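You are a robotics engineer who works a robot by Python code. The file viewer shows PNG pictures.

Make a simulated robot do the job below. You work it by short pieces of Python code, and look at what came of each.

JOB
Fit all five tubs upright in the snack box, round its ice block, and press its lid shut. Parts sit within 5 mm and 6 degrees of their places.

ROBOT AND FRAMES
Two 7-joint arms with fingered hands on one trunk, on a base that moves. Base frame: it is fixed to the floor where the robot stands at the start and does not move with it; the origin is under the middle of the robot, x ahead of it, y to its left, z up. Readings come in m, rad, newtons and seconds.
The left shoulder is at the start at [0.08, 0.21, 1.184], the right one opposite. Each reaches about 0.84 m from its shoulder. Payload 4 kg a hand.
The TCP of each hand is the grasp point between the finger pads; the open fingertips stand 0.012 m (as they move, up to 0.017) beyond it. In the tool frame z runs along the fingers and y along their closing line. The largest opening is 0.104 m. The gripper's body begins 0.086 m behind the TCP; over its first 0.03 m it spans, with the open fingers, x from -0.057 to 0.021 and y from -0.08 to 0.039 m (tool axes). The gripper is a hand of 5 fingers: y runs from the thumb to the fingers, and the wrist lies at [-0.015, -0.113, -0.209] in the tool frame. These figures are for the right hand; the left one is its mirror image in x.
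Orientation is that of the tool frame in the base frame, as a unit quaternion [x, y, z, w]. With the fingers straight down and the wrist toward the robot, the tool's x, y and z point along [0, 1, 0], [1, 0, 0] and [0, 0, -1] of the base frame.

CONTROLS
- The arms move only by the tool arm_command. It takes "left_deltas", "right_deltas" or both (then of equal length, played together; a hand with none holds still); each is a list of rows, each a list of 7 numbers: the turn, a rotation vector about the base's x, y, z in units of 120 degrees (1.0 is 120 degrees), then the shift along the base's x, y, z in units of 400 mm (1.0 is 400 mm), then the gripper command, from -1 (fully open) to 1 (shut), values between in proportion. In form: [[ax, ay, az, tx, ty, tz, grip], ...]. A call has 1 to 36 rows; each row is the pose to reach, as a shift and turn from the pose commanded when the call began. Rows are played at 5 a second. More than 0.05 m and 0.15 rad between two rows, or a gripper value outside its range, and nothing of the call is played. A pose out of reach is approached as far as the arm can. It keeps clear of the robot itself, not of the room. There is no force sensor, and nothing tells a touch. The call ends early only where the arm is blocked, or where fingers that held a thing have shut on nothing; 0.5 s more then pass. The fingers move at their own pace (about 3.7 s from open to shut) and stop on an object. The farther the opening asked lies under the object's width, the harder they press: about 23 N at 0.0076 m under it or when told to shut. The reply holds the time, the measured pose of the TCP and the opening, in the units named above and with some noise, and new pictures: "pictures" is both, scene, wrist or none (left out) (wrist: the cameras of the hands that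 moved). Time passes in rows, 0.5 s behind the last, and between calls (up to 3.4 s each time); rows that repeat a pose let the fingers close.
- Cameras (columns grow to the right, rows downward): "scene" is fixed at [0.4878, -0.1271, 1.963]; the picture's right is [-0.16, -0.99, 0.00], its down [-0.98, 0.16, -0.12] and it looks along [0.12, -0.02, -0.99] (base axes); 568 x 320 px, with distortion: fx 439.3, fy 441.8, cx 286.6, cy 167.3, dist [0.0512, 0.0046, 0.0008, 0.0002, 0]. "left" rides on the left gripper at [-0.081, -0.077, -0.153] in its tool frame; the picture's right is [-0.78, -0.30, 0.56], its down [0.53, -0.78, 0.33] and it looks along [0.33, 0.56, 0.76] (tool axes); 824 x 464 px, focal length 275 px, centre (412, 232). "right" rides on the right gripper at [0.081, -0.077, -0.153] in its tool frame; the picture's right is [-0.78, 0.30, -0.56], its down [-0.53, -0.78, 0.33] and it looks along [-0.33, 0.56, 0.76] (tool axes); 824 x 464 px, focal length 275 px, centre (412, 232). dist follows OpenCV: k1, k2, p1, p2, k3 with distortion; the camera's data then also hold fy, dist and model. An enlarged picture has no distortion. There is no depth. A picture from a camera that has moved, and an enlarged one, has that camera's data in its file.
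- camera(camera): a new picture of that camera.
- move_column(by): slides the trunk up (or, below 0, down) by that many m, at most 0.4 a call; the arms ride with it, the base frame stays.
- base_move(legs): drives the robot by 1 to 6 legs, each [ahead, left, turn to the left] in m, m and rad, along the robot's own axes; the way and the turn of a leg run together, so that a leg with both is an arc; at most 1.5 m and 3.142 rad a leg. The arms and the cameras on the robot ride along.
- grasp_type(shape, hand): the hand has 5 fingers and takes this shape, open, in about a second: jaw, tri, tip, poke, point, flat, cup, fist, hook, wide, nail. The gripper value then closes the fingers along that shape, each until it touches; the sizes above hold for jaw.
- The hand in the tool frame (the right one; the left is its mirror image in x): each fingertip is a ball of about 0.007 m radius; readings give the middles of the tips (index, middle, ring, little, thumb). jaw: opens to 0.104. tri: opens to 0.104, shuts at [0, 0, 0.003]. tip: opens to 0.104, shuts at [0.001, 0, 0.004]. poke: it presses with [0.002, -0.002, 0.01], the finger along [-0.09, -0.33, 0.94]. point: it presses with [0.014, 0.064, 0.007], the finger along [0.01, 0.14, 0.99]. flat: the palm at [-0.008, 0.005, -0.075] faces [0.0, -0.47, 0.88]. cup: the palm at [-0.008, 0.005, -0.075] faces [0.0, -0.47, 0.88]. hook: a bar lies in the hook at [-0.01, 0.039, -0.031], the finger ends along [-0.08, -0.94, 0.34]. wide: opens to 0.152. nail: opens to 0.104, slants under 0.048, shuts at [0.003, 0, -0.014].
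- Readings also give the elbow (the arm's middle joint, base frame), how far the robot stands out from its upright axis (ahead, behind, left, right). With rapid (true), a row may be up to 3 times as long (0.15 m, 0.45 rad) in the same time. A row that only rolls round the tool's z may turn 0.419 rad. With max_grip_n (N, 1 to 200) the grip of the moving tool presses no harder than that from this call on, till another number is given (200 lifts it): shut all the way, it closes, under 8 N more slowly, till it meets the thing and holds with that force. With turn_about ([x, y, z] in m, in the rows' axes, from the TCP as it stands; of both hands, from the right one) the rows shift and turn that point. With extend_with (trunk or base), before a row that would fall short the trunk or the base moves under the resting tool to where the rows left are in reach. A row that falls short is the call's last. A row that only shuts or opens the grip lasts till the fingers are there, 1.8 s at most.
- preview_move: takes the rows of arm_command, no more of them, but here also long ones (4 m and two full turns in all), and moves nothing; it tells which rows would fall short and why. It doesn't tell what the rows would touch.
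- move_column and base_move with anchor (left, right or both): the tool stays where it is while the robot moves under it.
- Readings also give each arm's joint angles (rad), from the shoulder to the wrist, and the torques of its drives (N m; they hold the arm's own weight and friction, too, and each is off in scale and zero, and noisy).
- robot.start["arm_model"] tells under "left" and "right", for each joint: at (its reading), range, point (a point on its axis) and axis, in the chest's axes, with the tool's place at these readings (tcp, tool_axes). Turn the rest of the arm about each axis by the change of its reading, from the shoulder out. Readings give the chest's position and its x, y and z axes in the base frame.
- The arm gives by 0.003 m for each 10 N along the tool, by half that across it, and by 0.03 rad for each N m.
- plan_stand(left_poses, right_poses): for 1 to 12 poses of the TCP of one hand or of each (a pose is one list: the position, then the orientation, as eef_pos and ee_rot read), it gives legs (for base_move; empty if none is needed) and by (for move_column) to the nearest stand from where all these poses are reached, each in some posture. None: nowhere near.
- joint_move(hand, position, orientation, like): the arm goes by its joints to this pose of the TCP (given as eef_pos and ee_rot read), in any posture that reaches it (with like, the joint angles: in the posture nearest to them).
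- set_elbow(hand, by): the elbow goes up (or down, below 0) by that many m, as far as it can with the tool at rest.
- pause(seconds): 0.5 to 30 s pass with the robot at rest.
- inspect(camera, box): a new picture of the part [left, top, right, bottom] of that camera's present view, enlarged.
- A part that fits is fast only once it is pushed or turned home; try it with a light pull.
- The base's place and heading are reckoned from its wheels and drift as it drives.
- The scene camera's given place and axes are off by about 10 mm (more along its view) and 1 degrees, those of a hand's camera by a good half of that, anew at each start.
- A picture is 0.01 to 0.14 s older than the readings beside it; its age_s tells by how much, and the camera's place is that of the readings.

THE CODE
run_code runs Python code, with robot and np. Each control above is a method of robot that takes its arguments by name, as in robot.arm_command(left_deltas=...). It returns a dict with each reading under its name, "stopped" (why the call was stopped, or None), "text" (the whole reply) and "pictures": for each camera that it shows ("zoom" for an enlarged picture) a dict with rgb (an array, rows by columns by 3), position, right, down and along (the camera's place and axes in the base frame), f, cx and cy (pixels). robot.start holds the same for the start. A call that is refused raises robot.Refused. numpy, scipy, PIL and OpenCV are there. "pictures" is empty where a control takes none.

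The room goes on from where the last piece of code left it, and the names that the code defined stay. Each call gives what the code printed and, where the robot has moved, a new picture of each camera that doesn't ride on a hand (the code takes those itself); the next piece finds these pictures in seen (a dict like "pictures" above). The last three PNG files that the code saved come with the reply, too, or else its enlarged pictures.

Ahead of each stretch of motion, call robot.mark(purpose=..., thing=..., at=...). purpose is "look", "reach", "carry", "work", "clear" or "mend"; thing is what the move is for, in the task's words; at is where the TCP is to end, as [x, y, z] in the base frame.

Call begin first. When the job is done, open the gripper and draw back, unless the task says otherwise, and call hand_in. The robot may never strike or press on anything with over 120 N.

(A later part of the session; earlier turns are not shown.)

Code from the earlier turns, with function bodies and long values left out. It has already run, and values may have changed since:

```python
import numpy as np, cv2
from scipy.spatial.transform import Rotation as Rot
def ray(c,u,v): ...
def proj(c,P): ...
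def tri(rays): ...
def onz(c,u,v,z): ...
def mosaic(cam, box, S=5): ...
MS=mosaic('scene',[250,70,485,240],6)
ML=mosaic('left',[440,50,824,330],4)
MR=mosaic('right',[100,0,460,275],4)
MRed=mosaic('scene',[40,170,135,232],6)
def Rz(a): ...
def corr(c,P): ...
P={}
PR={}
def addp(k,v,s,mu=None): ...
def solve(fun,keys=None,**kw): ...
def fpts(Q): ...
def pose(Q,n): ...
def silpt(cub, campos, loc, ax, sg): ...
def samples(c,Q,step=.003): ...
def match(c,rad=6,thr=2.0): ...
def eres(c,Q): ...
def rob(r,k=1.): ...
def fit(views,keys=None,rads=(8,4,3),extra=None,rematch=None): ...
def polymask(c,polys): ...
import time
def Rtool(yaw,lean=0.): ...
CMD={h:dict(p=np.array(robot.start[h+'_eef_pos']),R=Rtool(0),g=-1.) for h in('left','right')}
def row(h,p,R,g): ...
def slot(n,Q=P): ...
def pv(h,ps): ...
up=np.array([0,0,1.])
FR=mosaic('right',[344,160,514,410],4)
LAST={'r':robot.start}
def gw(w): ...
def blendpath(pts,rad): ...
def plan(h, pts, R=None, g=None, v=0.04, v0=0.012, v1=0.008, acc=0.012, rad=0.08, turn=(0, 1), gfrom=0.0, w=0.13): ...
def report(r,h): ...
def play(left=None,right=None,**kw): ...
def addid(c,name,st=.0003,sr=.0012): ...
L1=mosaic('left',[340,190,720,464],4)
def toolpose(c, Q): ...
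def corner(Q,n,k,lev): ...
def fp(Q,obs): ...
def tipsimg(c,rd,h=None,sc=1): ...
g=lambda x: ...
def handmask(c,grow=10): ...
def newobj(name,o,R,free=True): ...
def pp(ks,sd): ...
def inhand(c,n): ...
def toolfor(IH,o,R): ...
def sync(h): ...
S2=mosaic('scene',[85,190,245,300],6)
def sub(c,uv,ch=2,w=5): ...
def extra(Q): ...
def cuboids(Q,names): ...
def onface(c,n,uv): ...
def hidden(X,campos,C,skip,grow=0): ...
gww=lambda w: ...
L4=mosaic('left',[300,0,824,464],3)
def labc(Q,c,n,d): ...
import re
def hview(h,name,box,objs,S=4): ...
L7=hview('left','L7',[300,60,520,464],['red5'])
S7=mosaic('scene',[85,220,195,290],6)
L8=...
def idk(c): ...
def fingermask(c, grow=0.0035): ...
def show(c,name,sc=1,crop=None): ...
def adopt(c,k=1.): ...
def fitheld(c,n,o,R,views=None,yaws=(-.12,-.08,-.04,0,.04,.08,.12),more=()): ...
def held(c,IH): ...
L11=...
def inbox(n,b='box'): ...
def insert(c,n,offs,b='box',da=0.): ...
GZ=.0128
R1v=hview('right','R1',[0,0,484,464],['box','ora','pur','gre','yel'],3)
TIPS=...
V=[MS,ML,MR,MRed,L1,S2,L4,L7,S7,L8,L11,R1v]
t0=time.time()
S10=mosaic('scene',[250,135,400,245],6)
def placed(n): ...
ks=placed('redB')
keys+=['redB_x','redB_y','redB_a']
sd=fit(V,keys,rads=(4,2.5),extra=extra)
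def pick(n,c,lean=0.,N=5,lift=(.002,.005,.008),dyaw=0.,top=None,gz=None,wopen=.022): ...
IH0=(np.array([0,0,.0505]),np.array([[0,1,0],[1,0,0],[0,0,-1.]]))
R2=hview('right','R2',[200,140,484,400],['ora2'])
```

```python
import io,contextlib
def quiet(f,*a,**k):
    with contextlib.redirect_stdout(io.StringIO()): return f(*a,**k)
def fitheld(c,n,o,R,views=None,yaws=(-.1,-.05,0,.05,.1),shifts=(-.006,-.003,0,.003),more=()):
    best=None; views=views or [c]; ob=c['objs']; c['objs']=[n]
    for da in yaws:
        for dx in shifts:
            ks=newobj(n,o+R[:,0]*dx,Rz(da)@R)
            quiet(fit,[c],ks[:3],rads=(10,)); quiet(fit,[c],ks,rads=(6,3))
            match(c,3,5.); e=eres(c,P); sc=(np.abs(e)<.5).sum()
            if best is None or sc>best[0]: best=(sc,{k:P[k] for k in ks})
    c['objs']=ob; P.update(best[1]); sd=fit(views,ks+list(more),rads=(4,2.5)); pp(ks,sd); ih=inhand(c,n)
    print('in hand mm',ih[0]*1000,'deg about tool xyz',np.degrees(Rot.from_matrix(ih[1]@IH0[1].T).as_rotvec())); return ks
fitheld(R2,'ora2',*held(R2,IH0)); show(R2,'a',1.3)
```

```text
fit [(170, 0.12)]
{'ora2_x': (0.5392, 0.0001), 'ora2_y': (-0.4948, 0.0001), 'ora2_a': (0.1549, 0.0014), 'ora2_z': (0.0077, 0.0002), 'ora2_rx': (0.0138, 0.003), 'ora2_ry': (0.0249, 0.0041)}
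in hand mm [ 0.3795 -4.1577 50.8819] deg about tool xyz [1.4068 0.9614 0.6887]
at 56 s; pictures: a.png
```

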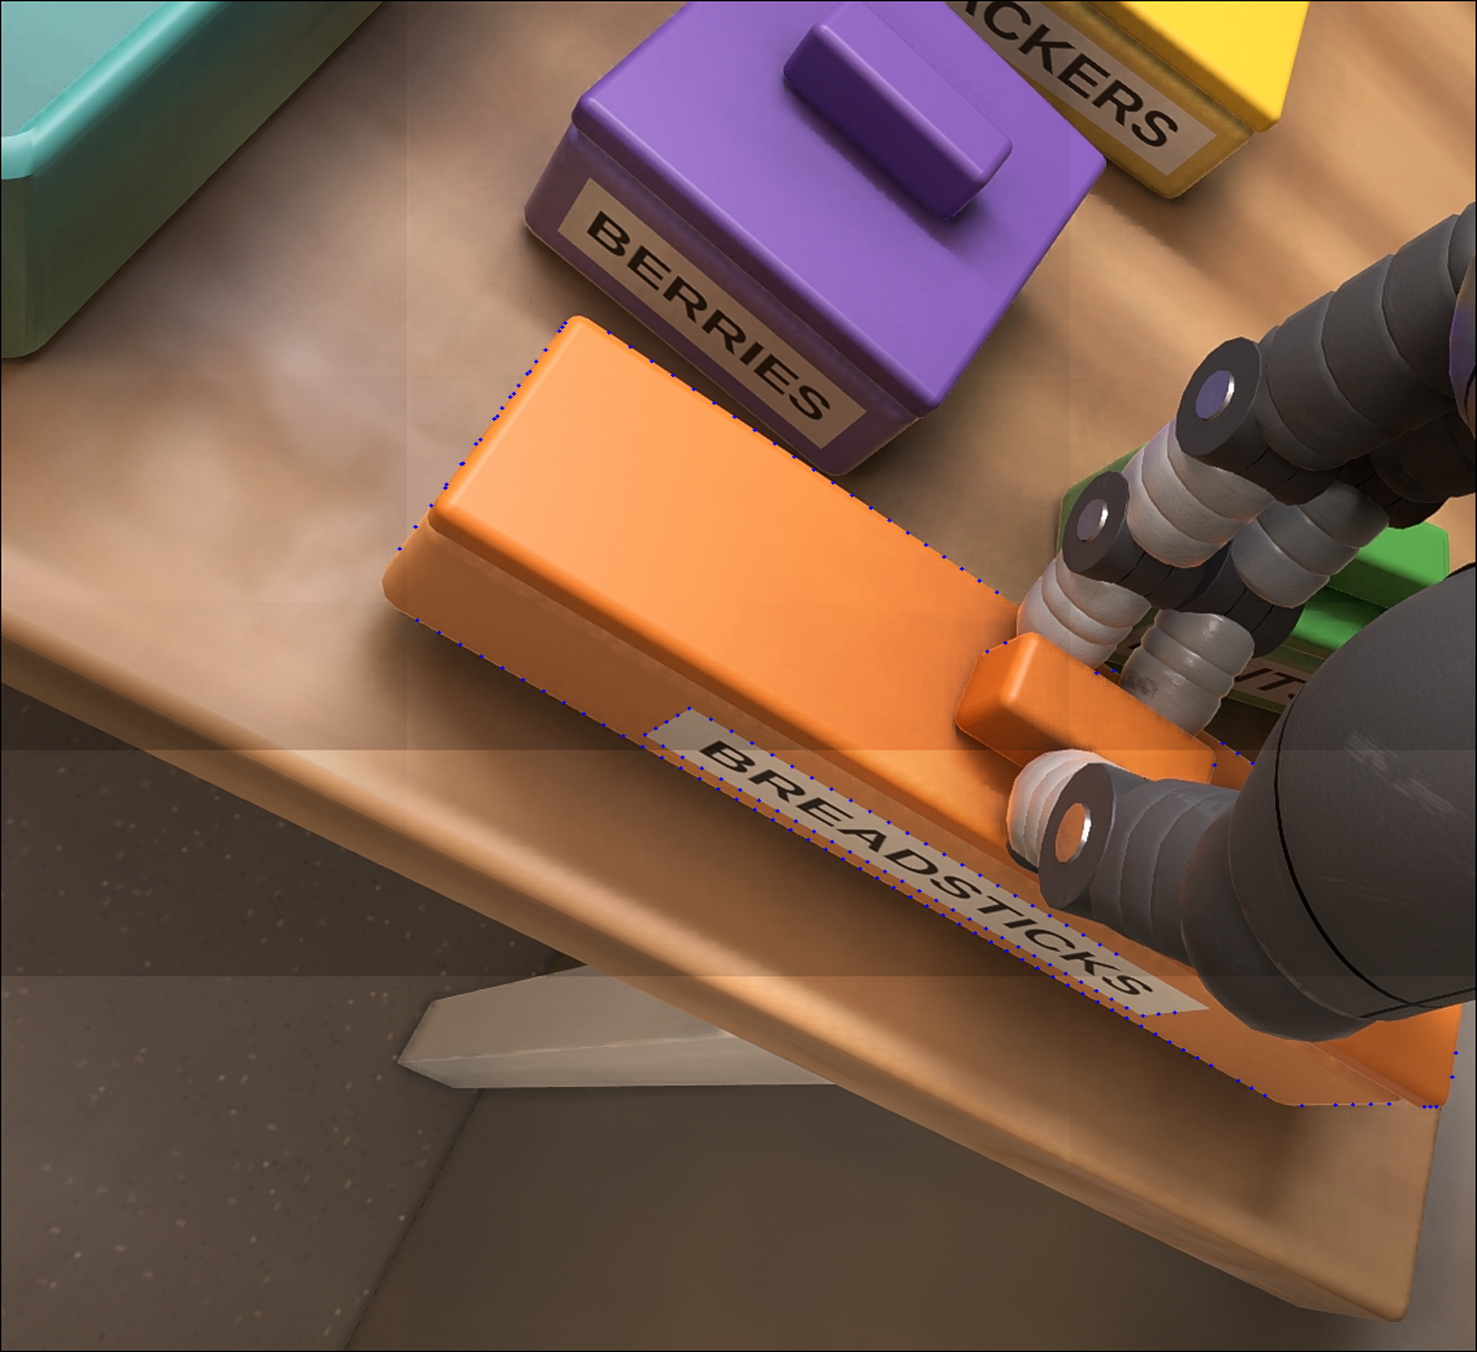

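```python
IH=inhand(R2,'ora2')
r=robot.pause(seconds=1.0); LAST['r']=r; report(r,'right')
R2=hview('right','R2',[200,140,484,400],['ora2']); fingermask(R2,.002)
fitheld(R2,'ora2',*held(R2,IH),yaws=(-.04,0,.04),shifts=(-.003,0,.003)); show(R2,'a',3,(680,300,1136,760))
```

```text
right t 57.2 stopped None pos [0.5434, -0.4943, 0.8787] err mm [ 0.33    0.7763 -0.3093] rot err [-0.0028 -0.0002  0.0069] w 0.0073
  tips [[0.0091, 0.0103, 0.0039], [-0.0089, 0.0084, 0.0037], [-0.025, -0.006, -0.0634], [-0.0369, -0.0065, -0.0686], [-0.0004, -0.0141, 0.0031]] 
  q [1.127, 0.916, -0.757, 1.155, 0.949, -1.304, -0.576] tq [0.01, 12.38, 2.75, 4.52, 0.55, 0.67, -0.02] elbow [0.1666, -0.4221, 0.9898] chest [0.0028, -0.0011, 1.1837] [0.0004, -0.0024, -0.002]
fit [(170, 0.12)]
{'ora2_x': (0.5392, 0.0001), 'ora2_y': (-0.4947, 0.0001), 'ora2_a': (0.1549, 0.0014), 'ora2_z': (0.0077, 0.0002), 'ora2_rx': (0.0141, 0.0029), 'ora2_ry': (0.0255, 0.0041)}
in hand mm [ 0.4324 -4.2009 50.8325] deg about tool xyz [1.4429 0.9808 0.6918]
at 57 s; pictures: scene, a.png
```

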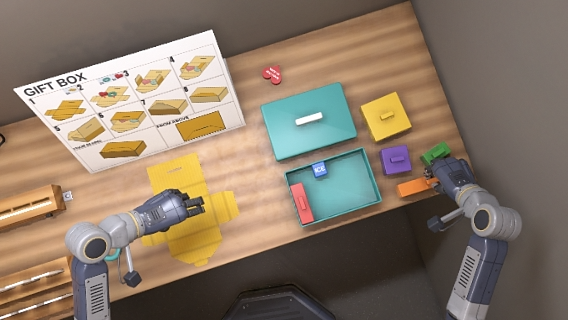

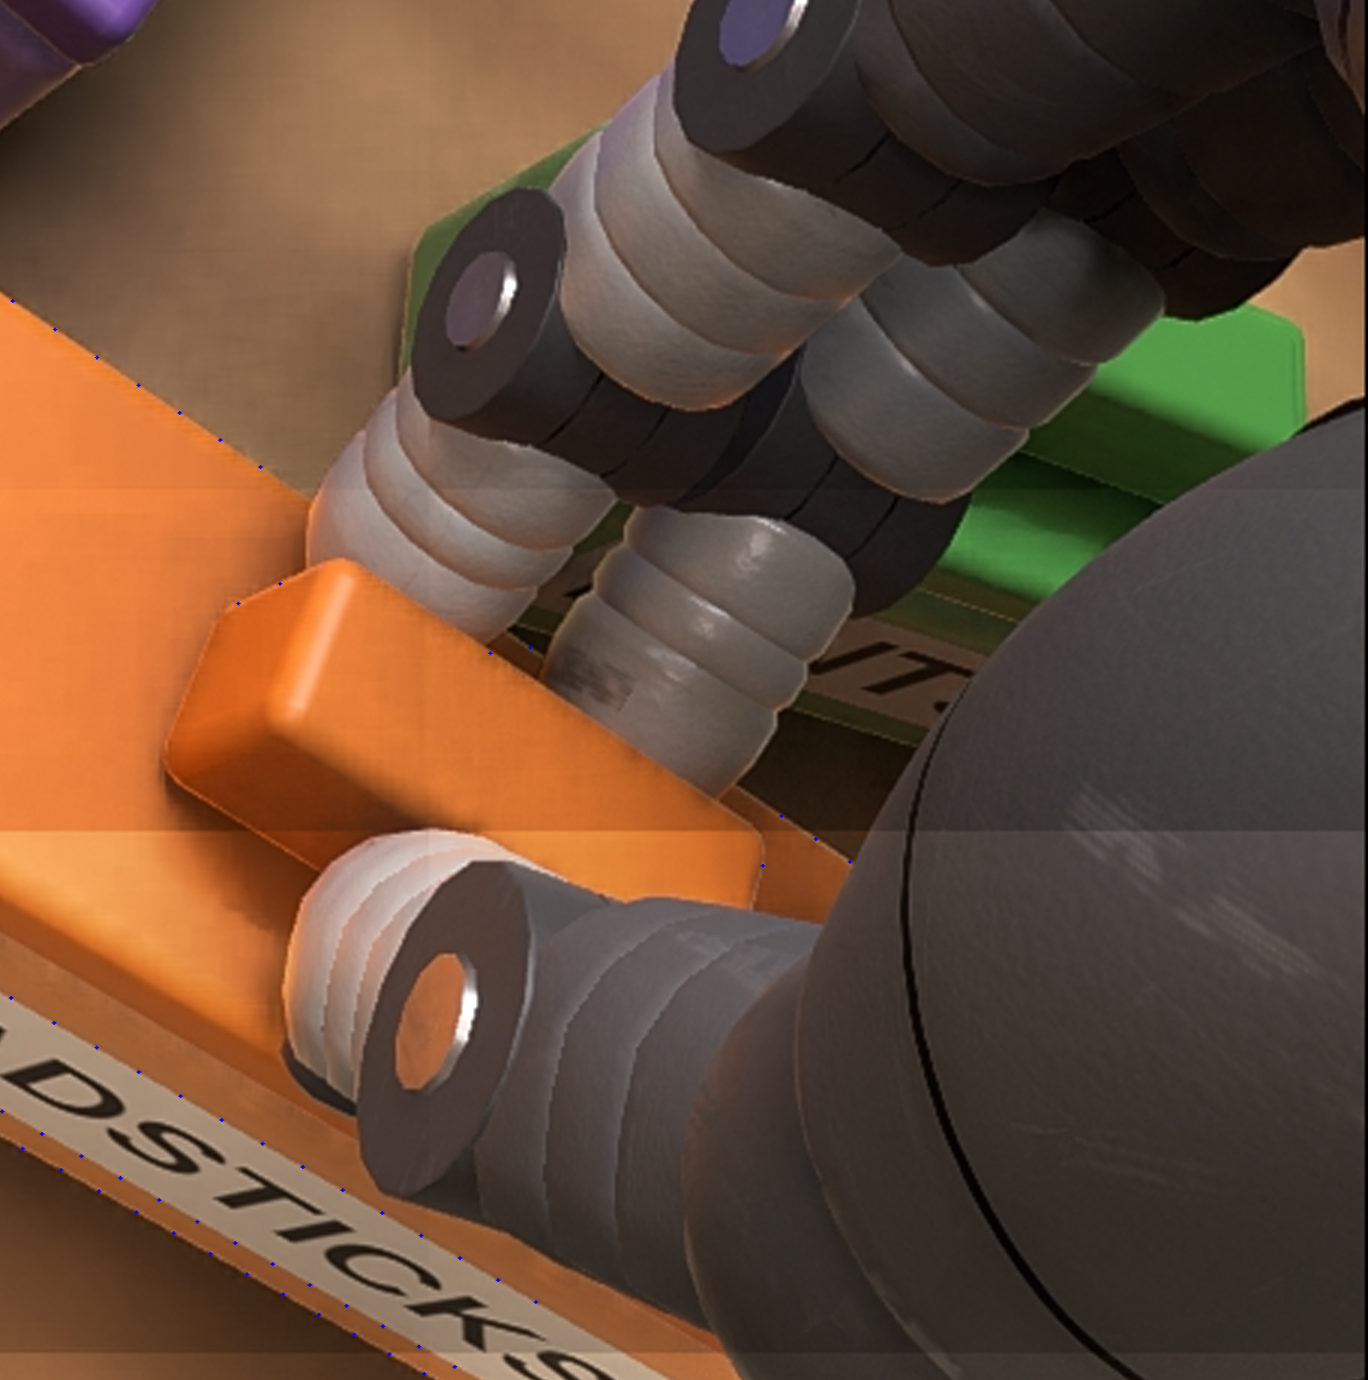

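```python
Rb=Rz(P['box_a'])
def carry(h,n,IH,off=(0,0),hov=.0445,zc=None,via=None,b='box'):
    s,a=slot(n); ph,Rh=toolfor(IH,s+Rb@[off[0]/1000,off[1]/1000,0]+hov*up,Rz(a)); p0=CMD[h]['p']
    zc=zc or ph[2]+.012
    pts=[np.r_[p0[:2],zc]]+([np.r_[via,zc]] if via else [])+[np.r_[ph[:2],zc],ph]
    pl=plan(h,pts,Rh,1.,v=.026,v0=.005,v1=.003,acc=.005,rad=[.03]+([.05] if via else [])+[.03],turn=(.15,.9),w=.1)
    pvw=robot.preview_move(**{h+'_deltas':[row(h,*q) for q in pl]})
    assert 'every row is in reach' in pvw,pvw['text']
    return play(**{h:pl})
def scenemask(c,col):
    # keep off the grey-blue hand
    hsv=cv2.cvtColor(cv2.GaussianBlur(c['rgb'],(5,5),0),cv2.COLOR_RGB2HSV).astype(int)
    m=((hsv[...,1]<95)&~((hsv[...,0]>75)&(hsv[...,0]<100)&(hsv[...,1]>30))&~((hsv[...,0]>3)&(hsv[...,0]<25)&(hsv[...,1]>50))).astype(np.uint8)
    m=cv2.morphologyEx(m,cv2.MORPH_OPEN,np.ones((13,13),np.uint8)); c['mask']=cv2.dilate(m,np.ones((21,21),np.uint8))>0
IH=inhand(R2,'ora2'); s,a=slot('ora')
robot.mark(purpose='carry',thing='orange tub (breadsticks)',at=list(map(float,s+.051*up)))
r=carry('right','ora',IH,off=(3,.3))
def look(tag,n,IH,others,inb,box=(160,0,520,420),**kw):
    c=hview('right',tag,list(box),['box']+others+inb+[n]); fingermask(c,.002)
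    S=mosaic('scene',[250,135,400,245],6); S['objs']=['box']+inb+[n]; scenemask(S,None)
    fitheld(c,n,*held(c,IH),views=[c,S],more=idk(c),**(kw or dict(yaws=(-.03,0,.03),shifts=(-.002,0,.002)))); adopt(c,0); inbox(n)
    show(c,'a',.95); show(S,'b',1.6); return c,S
R3,S11=look('R3','ora3',IH,['lid'],['redB'])
```

```text
right t 60.6 stopped None pos [0.5209, -0.2702, 0.9327] err mm [-1.2719  1.3704 -0.6408] rot err [0.002  0.0026 0.003 ] w 0.0077
  tips [[0.0091, 0.0103, 0.0039], [-0.0089, 0.0084, 0.0037], [-0.025, -0.006, -0.0634], [-0.0369, -0.0065, -0.0686], [-0.0004, -0.0141, 0.0031]] 
  q [0.976, 0.766, -0.948, 1.812, 0.661, -1.504, 0.091] tq [0.04, 9.53, 3.2, 3.61, 0.1, 0.89, -0.02] elbow [0.1769, -0.3838, 0.9588] chest [0.0028, -0.0005, 1.1838] [0.0004, -0.0024, -0.002]
rows 15 {"right joints allow a turn about the tool's z of": [1.047, -3.142]}
fit [(753, 0.25), (519, 0.26)]
{'ora3_x': (0.5196, 0.0001), 'ora3_y': (-0.2708, 0.0001), 'ora3_a': (0.1648, 0.001), 'ora3_z': (0.0612, 0.0002), 'ora3_rx': (0.0005, 0.0027), 'ora3_ry': (0.0033, 0.0037)}
in hand mm [ 1.2273 -3.4731 50.7938] deg about tool xyz [1.4792 0.9356 0.7041]
seen minus commanded, mm [-0.2352  0.7459 -1.0426] rad [0.0009 0.0028 0.0045]
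ora3 offset from slot (far,left,up) mm [ 3.4685  1.9357 43.507 ] rot deg [0.0309 0.187  0.2448]
at 61 s; pictures: scene, a.png, b.png
```

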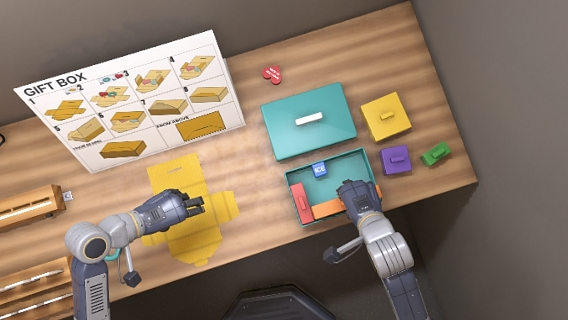

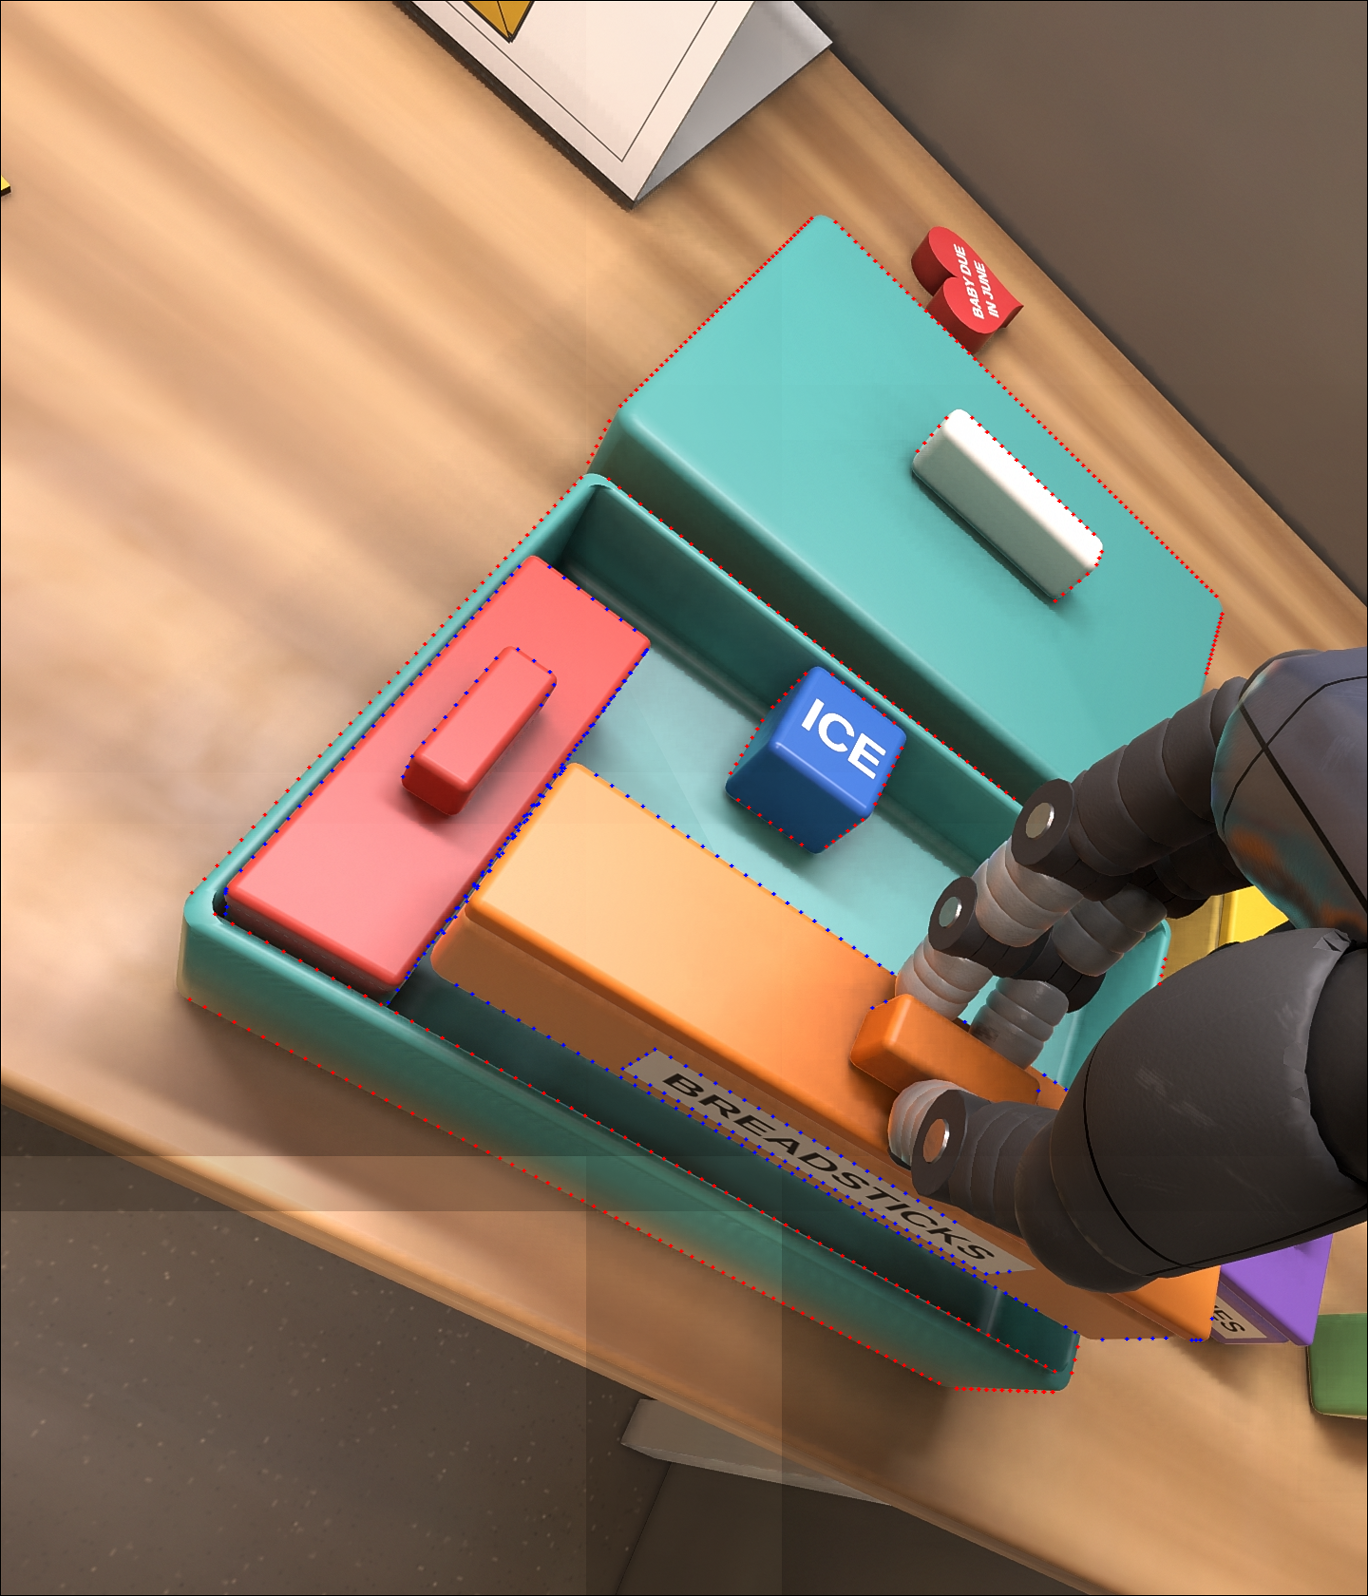

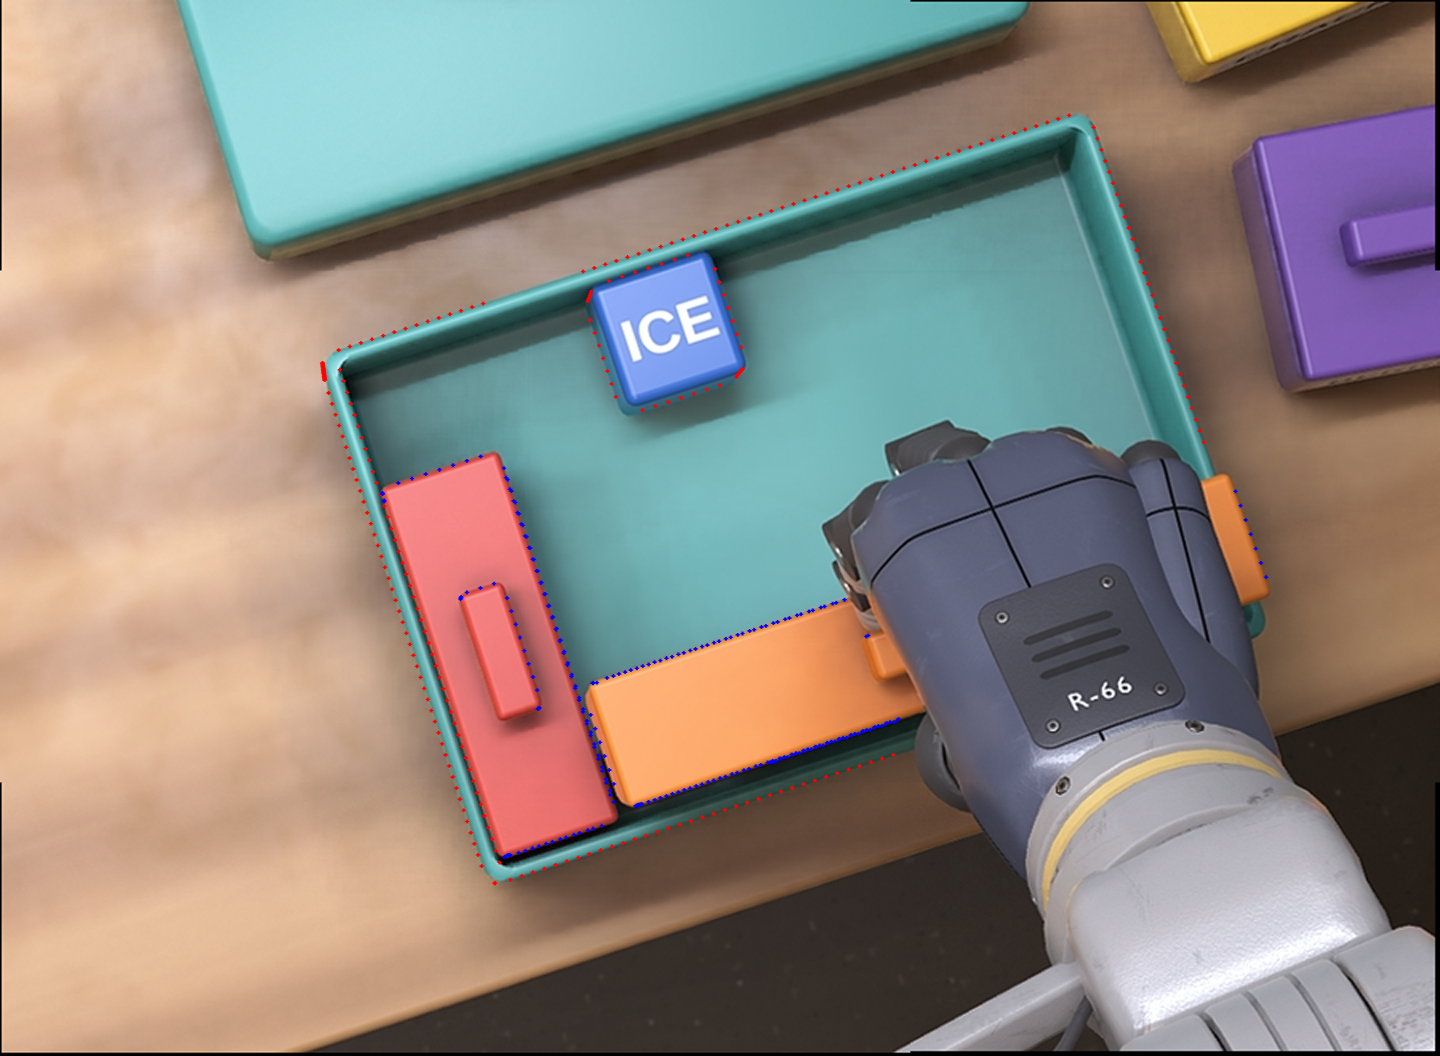

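```python
def insert(c,n,offs,b='box',da=0.,k=.5):
    h=c['cam']; adopt(c,k); IH=inhand(c,n); s,a=slot(n[:3]); Rb=Rz(P[b+'_a']); pl=[]
    for f,l,z in offs:
        p,R=toolfor(IH,s+Rb@np.array([f,l,z])/1000,Rz(a+da)); pl.append((p,R,1.))
    return pl,IH
pl,IH=insert(R3,'ora3',[(2.8,.9,42.5),(2.5,.8,39.5),(2.3,.8,35),(2,.8,30),(1.5,.8,24),(.8,.6,17),(.1,.5,10),(-.5,.4,5),(-.6,.4,2),(-.6,.4,.3)])
r=play(right=pl)
R4,S12=look('R4','ora4',IH,['lid'],['redB'],yaws=(0,),shifts=(-.002,0,.002))
```

```text
seen minus commanded, mm [-0.2352  0.7459 -1.0426] rad [0.0009 0.0028 0.0045]
right t 63.2 stopped None pos [0.5169, -0.2704, 0.8896] err mm [-1.0978  2.6001  0.5012] rot err [0.0012 0.0031 0.0028] w 0.0086
  tips [[0.0097, 0.0094, 0.0043], [-0.0089, 0.0084, 0.0037], [-0.0246, -0.0054, -0.0639], [-0.0369, -0.0065, -0.0686], [-0.0004, -0.0141, 0.0031]] 
  q [1.047, 0.651, -1.025, 1.794, 0.597, -1.405, 0.024] tq [-0.04, 8.36, 2.5, 3.98, -0.01, 0.75, 0.04] elbow [0.1494, -0.3695, 0.9386] chest [0.0037, -0.0011, 1.1826] [0.0004, -0.0024, -0.002]
rows 10 {"right joints allow a turn about the tool's z of": [1.396, -3.142]}
fit [(582, 0.26), (501, 0.26)]
{'ora4_x': (0.5151, 0.0004), 'ora4_y': (-0.2715, 0.0002), 'ora4_a': (0.1591, 0.0028), 'ora4_z': (0.0187, 0.0003), 'ora4_rx': (-0.0016, 0.0054), 'ora4_ry': (-0.0077, 0.0088)}
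in hand mm [-0.0516 -3.8807 49.7625] deg about tool xyz [0.8892 0.7026 1.0568]
seen minus commanded, mm [-0.3911  2.7308 -0.394 ] rad [0.0018 0.003  0.0047]
ora4 offset from slot (far,left,up) mm [-1.0986  1.9914  0.9528] rot deg [-0.0943 -0.4398 -0.0827]
at 63 s; pictures: scene, a.png, b.png
```

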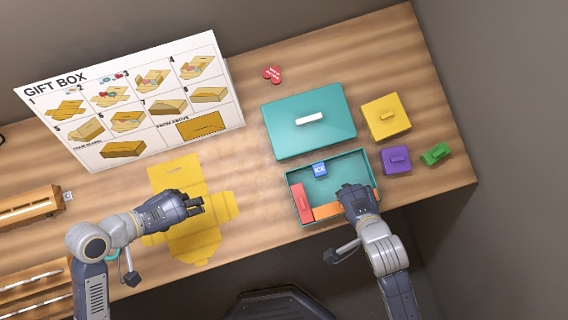

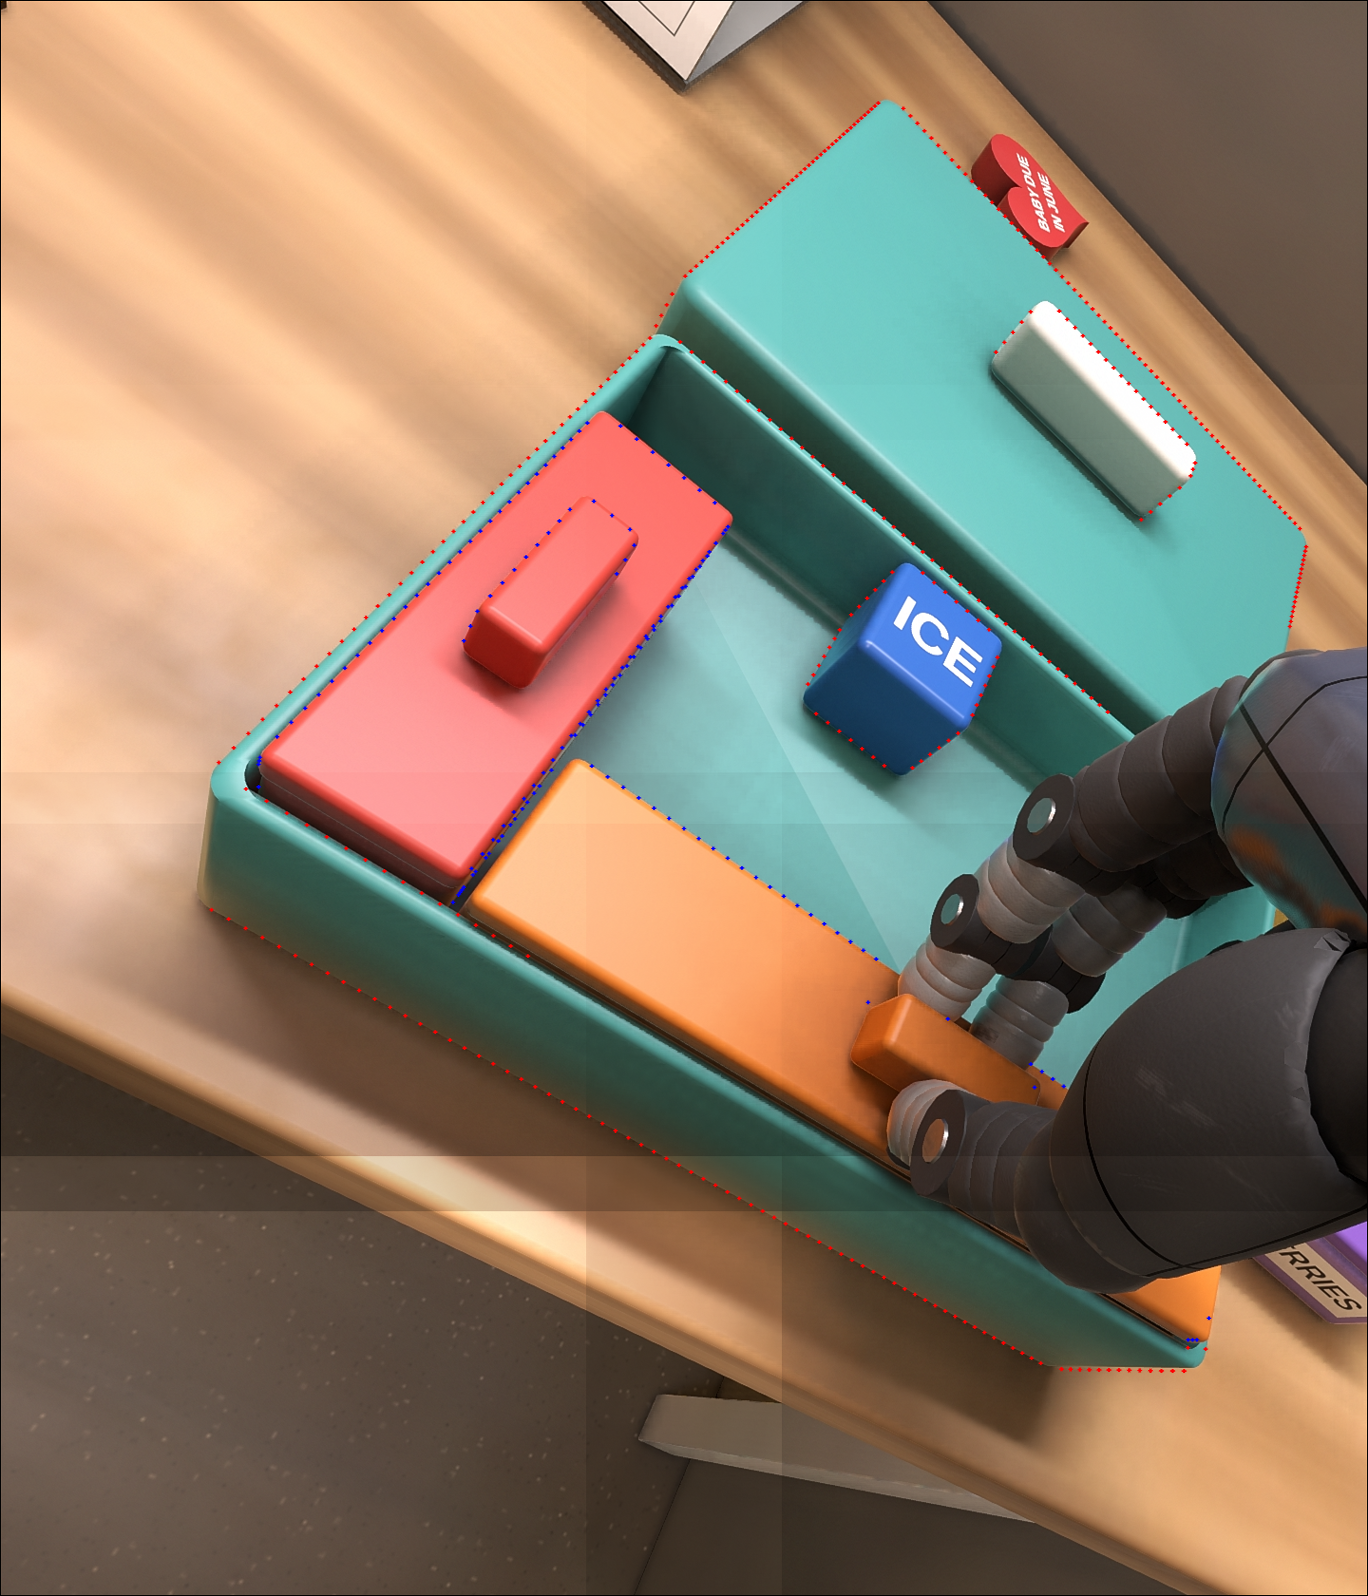

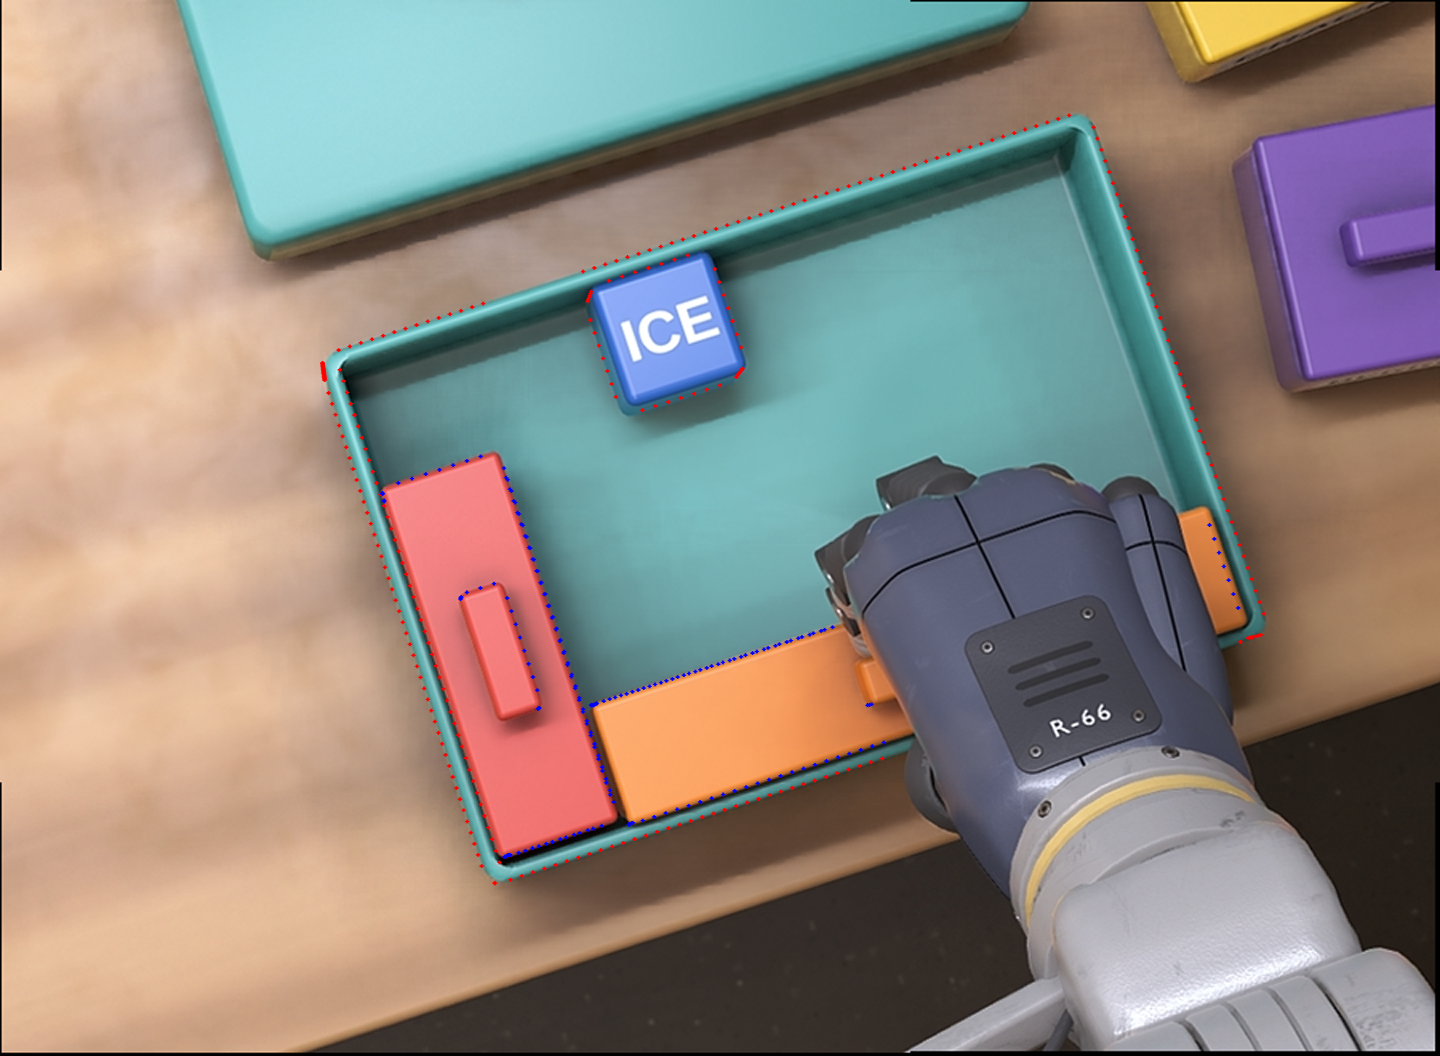

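```python
def fitview(c,static):
    ob=c['objs']; c['objs']=static; best=None; ks=idk(c)
    for k in ks: PR[k]=(0,.001 if '_t' in k else .003)
    for a,b in((0,0),(1,0),(-1,0),(0,1),(0,-1)):
        P.update({k:0 for k in ks}); P[ks[0]]=a*.0015; P[ks[1]]=b*.0015
        quiet(fit,[c],ks,rads=(8,4,2.5)); match(c,3,4.); sc=(np.abs(eres(c,P))<.6).sum()
        if best is None or sc>best[0]: best=(sc,{k:P[k] for k in ks})
    P.update(best[1]); c['objs']=ob; print('view',best[0],np.array(list(best[1].values())))
fitview(R3,['box','lid','redB']); fitheld(R3,'ora3',*held(R3,IH),views=[R3,S11],more=idk(R3),yaws=(0,),shifts=(0,)); inbox('ora3')
fitview(R4,['box','lid','redB']); adopt(R4,0); fitheld(R4,'ora4',*held(R4,IH),views=[R4,S12],more=idk(R4),yaws=(0,),shifts=(0,)); inbox('ora4')
show(R4,'a',.9,(150,300,1440,1500))
def look(tag,n,IH,others,inb,box=(160,0,520,420),**kw):
    c=hview('right',tag,list(box),['box']+others+inb+[n]); fingermask(c,.002)
    S=mosaic('scene',[250,135,400,245],6); S['objs']=['box']+inb+[n]; scenemask(S,None)
    newobj(n,*held(c,IH)); m0=c['mask'].copy(); cb=cuboids(P,[n]); cc=corr(c,P)
    pts=np.vstack([proj(cc,o+(np.array(np.meshgrid(*[[-1,1]]*3)).reshape(3,-1).T*(h+.003))@R.T) for o,R,h,_ in cb.values()])
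    m=m0.astype(np.uint8); cv2.fillConvexPoly(m,cv2.convexHull(pts.astype(np.int32)),1); c['mask']=m>0
    fitview(c,['box']+others+inb); c['mask']=m0
    fitheld(c,n,*held(c,IH),views=[c,S],more=idk(c),**(kw or dict(yaws=(-.03,0,.03),shifts=(-.002,0,.002)))); adopt(c,0); inbox(n)
    show(c,'a',.95); show(S,'b',1.6); return c,S
```

```text
view 400 [ 0.0008 -0.0001  0.001   0.0002 -0.0004 -0.0018]
fit [(754, 0.25), (519, 0.26)]
{'ora3_x': (0.5196, 0.0001), 'ora3_y': (-0.2709, 0.0001), 'ora3_a': (0.165, 0.001), 'ora3_z': (0.0612, 0.0002), 'ora3_rx': (0.0006, 0.0027), 'ora3_ry': (0.0032, 0.0037)}
in hand mm [ 1.2048 -3.4676 50.7969] deg about tool xyz [1.4727 0.9228 0.7033]
ora3 offset from slot (far,left,up) mm [ 3.4792  1.8818 43.5104] rot deg [0.0316 0.1836 0.2514]
view 381 [-0.0003  0.0001  0.0013  0.0019 -0.0007 -0.0005]
seen minus commanded, mm [-0.2693  2.7981 -0.6556] rad [0.0021 0.0024 0.0046]
fit [(563, 0.26), (468, 0.23)]
{'ora4_x': (0.5152, 0.0004), 'ora4_y': (-0.2712, 0.0003), 'ora4_a': (0.1623, 0.0033), 'ora4_z': (0.018, 0.0003), 'ora4_rx': (0.0038, 0.006), 'ora4_ry': (0.0012, 0.0104)}
in hand mm [ 0.1544 -3.9151 50.1501] deg about tool xyz [1.4303 1.0152 0.8705]
ora4 offset from slot (far,left,up) mm [-0.9565  2.2413  0.3047] rot deg [0.2178 0.0671 0.099 ]
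at 63 s; pictures: a.png
```

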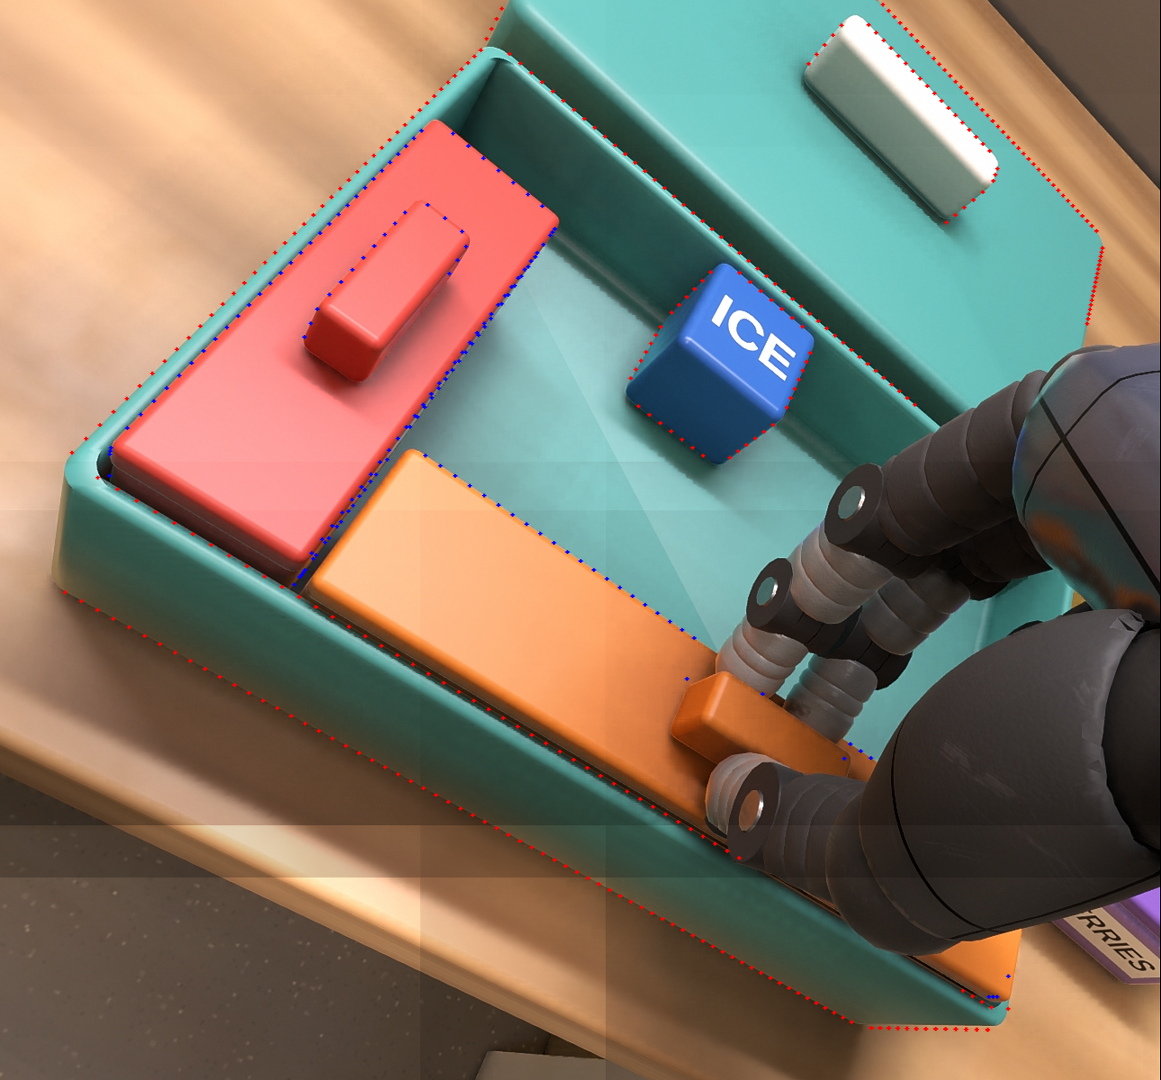

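```python
def resid(c,rad=10):
    match(c,rad,4.); cc=corr(c,P); C=cuboids(P,c['objs'])
    for m in c['M']:
        X,_,_=silpt(C[m['k']],cc['position'],m['loc'],m['ax'],m['sg']); e=((proj(cc,X)-m['m'])*m['nn']).sum(1)
        key=[(int(a),tuple(int(x) for x in np.delete(l,a))) for a,l in zip(m['ax'],m['loc'])]
        print(m['k'],[(k,int(sum(q==k for q in key)),round(float(np.median(e[[q==k for q in key]])),1)) for k in sorted(set(key))])
R4['objs']=['box','lid','redB']; m0=R4['mask'].copy(); m=m0.astype(np.uint8); cv2.fillPoly(m,[np.array([(480,950),(600,785),(1440,1280),(1440,1430),(1250,1425),(480,975)])],1); R4['mask']=m>0
resid(R4)
for k in idk(R4): PR[k]=(0,.003 if '_t' in k else .006)
sd=fit([R4],idk(R4),rads=(16,12,8,4,2.5)); pp(idk(R4),sd); resid(R4); adopt(R4,0)
resid(R3,5)
```

```text
('box', 'F') [((1, (1, 1)), 45, 0.1)]
('box', 'N') [((1, (1, 1)), 11, -1.6), ((2, (-1, -1)), 12, 4.4)]
('box', 'L') [((0, (1, 1)), 44, 0.1)]
('box', 'R') [((2, (-1, -1)), 12, 4.4)]
('box', 'ice') [((0, (-1, 1)), 7, -0.4), ((0, (1, -1)), 6, 0.5), ((1, (-1, -1)), 7, 0.1), ((1, (1, 1)), 7, 0.1), ((2, (-1, -1)), 6, -0.7), ((2, (1, 1)), 6, 0.1)]
('lid', 'body') [((0, (-1, 1)), 18, -0.5), ((0, (1, 1)), 46, -0.1), ((1, (1, 1)), 68, 0.2), ((2, (-1, 1)), 4, 3.4)]
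('lid', 'h') [((0, (-1, 1)), 3, -0.1), ((1, (1, 1)), 18, -0.2), ((2, (-1, -1)), 3, -0.1), ((2, (1, 1)), 5, -0.8)]
('redB', 'cap') [((0, (1, 1)), 7, -2.4), ((1, (-1, 1)), 30, -0.2), ((1, (1, -1)), 30, -0.8), ((2, (-1, -1)), 3, 0.2), ((2, (1, 1)), 3, -1.0)]
('redB', 'body') [((1, (1, -1)), 27, 2.0), ((2, (1, 1)), 6, 0.7)]
('redB', 'h') [((0, (1, 1)), 3, 1.1), ((1, (-1, 1)), 8, -0.8), ((2, (-1, -1)), 3, -0.0), ((2, (1, 1)), 3, -2.6)]
fit [(517, 0.25)]
{'R4_t0': (-0.0002, 0.0002), 'R4_t1': (0.0002, 0.0001), 'R4_t2': (0.001, 0.0001), 'R4_r0': (0.0018, 0.0004), 'R4_r1': (-0.0009, 0.0006), 'R4_r2': (-0.0005, 0.0006)}
('box', 'F') [((1, (1, 1)), 45, 0.2)]
('box', 'N') [((1, (-1, -1)), 1, -0.1), ((1, (1, 1)), 11, -0.4), ((2, (-1, -1)), 12, 3.0)]
('box', 'L') [((0, (1, 1)), 44, 0.0)]
('box', 'R') [((2, (-1, -1)), 12, 3.0)]
('box', 'ice') [((0, (-1, 1)), 7, -0.9), ((0, (1, -1)), 6, 0.8), ((1, (-1, -1)), 7, -0.3), ((1, (1, 1)), 7, 0.2), ((2, (-1, -1)), 6, -1.4), ((2, (1, 1)), 6, 0.5)]
('lid', 'body') [((0, (-1, 1)), 18, -0.9), ((0, (1, 1)), 46, -0.1), ((1, (1, 1)), 68, 0.1), ((2, (-1, 1)), 4, 3.3)]
('lid', 'h') [((0, (-1, 1)), 3, -0.5), ((1, (1, 1)), 18, -0.3), ((2, (-1, -1)), 3, -0.5), ((2, (1, 1)), 5, -0.5)]
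('redB', 'cap') [((0, (1, 1)), 7, -2.1), ((1, (-1, 1)), 30, -0.2), ((1, (1, -1)), 30, -1.1), ((2, (-1, -1)), 3, -0.3), ((2, (1, 1)), 3, -1.2)]
('redB', 'body') [((1, (1, -1)), 27, 1.9), ((2, (-1, -1)), 1, 0.1), ((2, (1, 1)), 6, 0.6)]
('redB', 'h') [((0, (1, 1)), 3, 1.5), ((1, (-1, 1)), 8, -0.7), ((2, (-1, -1)), 3, -0.1), ((2, (1, 1)), 3, -2.6)]
seen minus commanded, mm [-0.5311  2.7016 -0.4471] rad [0.0022 0.0026 0.0046]
('box', 'F') [((1, (1, 1)), 46, 0.7)]
('box', 'N') [((1, (-1, -1)), 1, -1.2), ((1, (1, 1)), 56, -0.2), ((2, (-1, -1)), 11, 1.8)]
('box', 'L') [((0, (1, 1)), 44, 0.0)]
('box', 'R') [((0, (-1, 1)), 7, -0.1), ((2, (-1, -1)), 11, 1.8)]
('box', 'ice') [((0, (-1, 1)), 7, -0.8), ((0, (1, -1)), 7, 0.5), ((1, (-1, -1)), 7, -1.0), ((1, (1, 1)), 7, 0.6), ((2, (-1, -1)), 6, -1.4), ((2, (1, 1)), 6, 0.5)]
('lid', 'body') [((0, (-1, 1)), 14, -0.8), ((0, (1, 1)), 46, -0.1), ((1, (1, 1)), 68, -0.0), ((2, (-1, 1)), 6, 3.0)]
('lid', 'h') [((0, (-1, 1)), 3, -0.6), ((1, (1, 1)), 18, 0.0), ((2, (-1, -1)), 3, -0.7), ((2, (1, 1)), 5, -0.3)]
('redB', 'cap') [((0, (1, 1)), 7, -1.6), ((1, (-1, 1)), 30, -0.3), ((1, (1, -1)), 30, -1.0), ((2, (-1, -1)), 3, -0.1), ((2, (1, 1)), 3, -1.0)]
('redB', 'body') [((1, (1, -1)), 28, -2.9), ((2, (-1, -1)), 2, -0.2), ((2, (1, 1)), 6, -0.3)]
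('redB', 'h') [((0, (1, 1)), 3, -0.8), ((1, (-1, 1)), 8, -0.6), ((2, (-1, -1)), 3, -0.1), ((2, (1, 1)), 3, -2.4)]
('ora3', 'cap') [((0, (-1, 1)), 1, -0.5), ((0, (1, -1)), 7, -0.7), ((1, (1, 1)), 26, -0.1), ((2, (-1, -1)), 1, -0.0), ((2, (1, 1)), 3, -0.3)]
('ora3', 'body') [((0, (1, -1)), 6, -0.2), ((1, (-1, -1)), 49, -0.1), ((2, (-1, -1)), 5, 0.2), ((2, (1, 1)), 6, 0.1)]
('ora3', 'h') [((0, (-1, 1)), 1, -1.4), ((2, (1, 1)), 2, 0.1)]
('ora3', 'lab') [((1, (-1, -1)), 28, 0.1), ((1, (1, 1)), 22, 0.1), ((2, (-1, -1)), 3, -0.4), ((2, (1, 1)), 4, 1.0)]
at 63 s; pictures: none, as the robot has not moved
```

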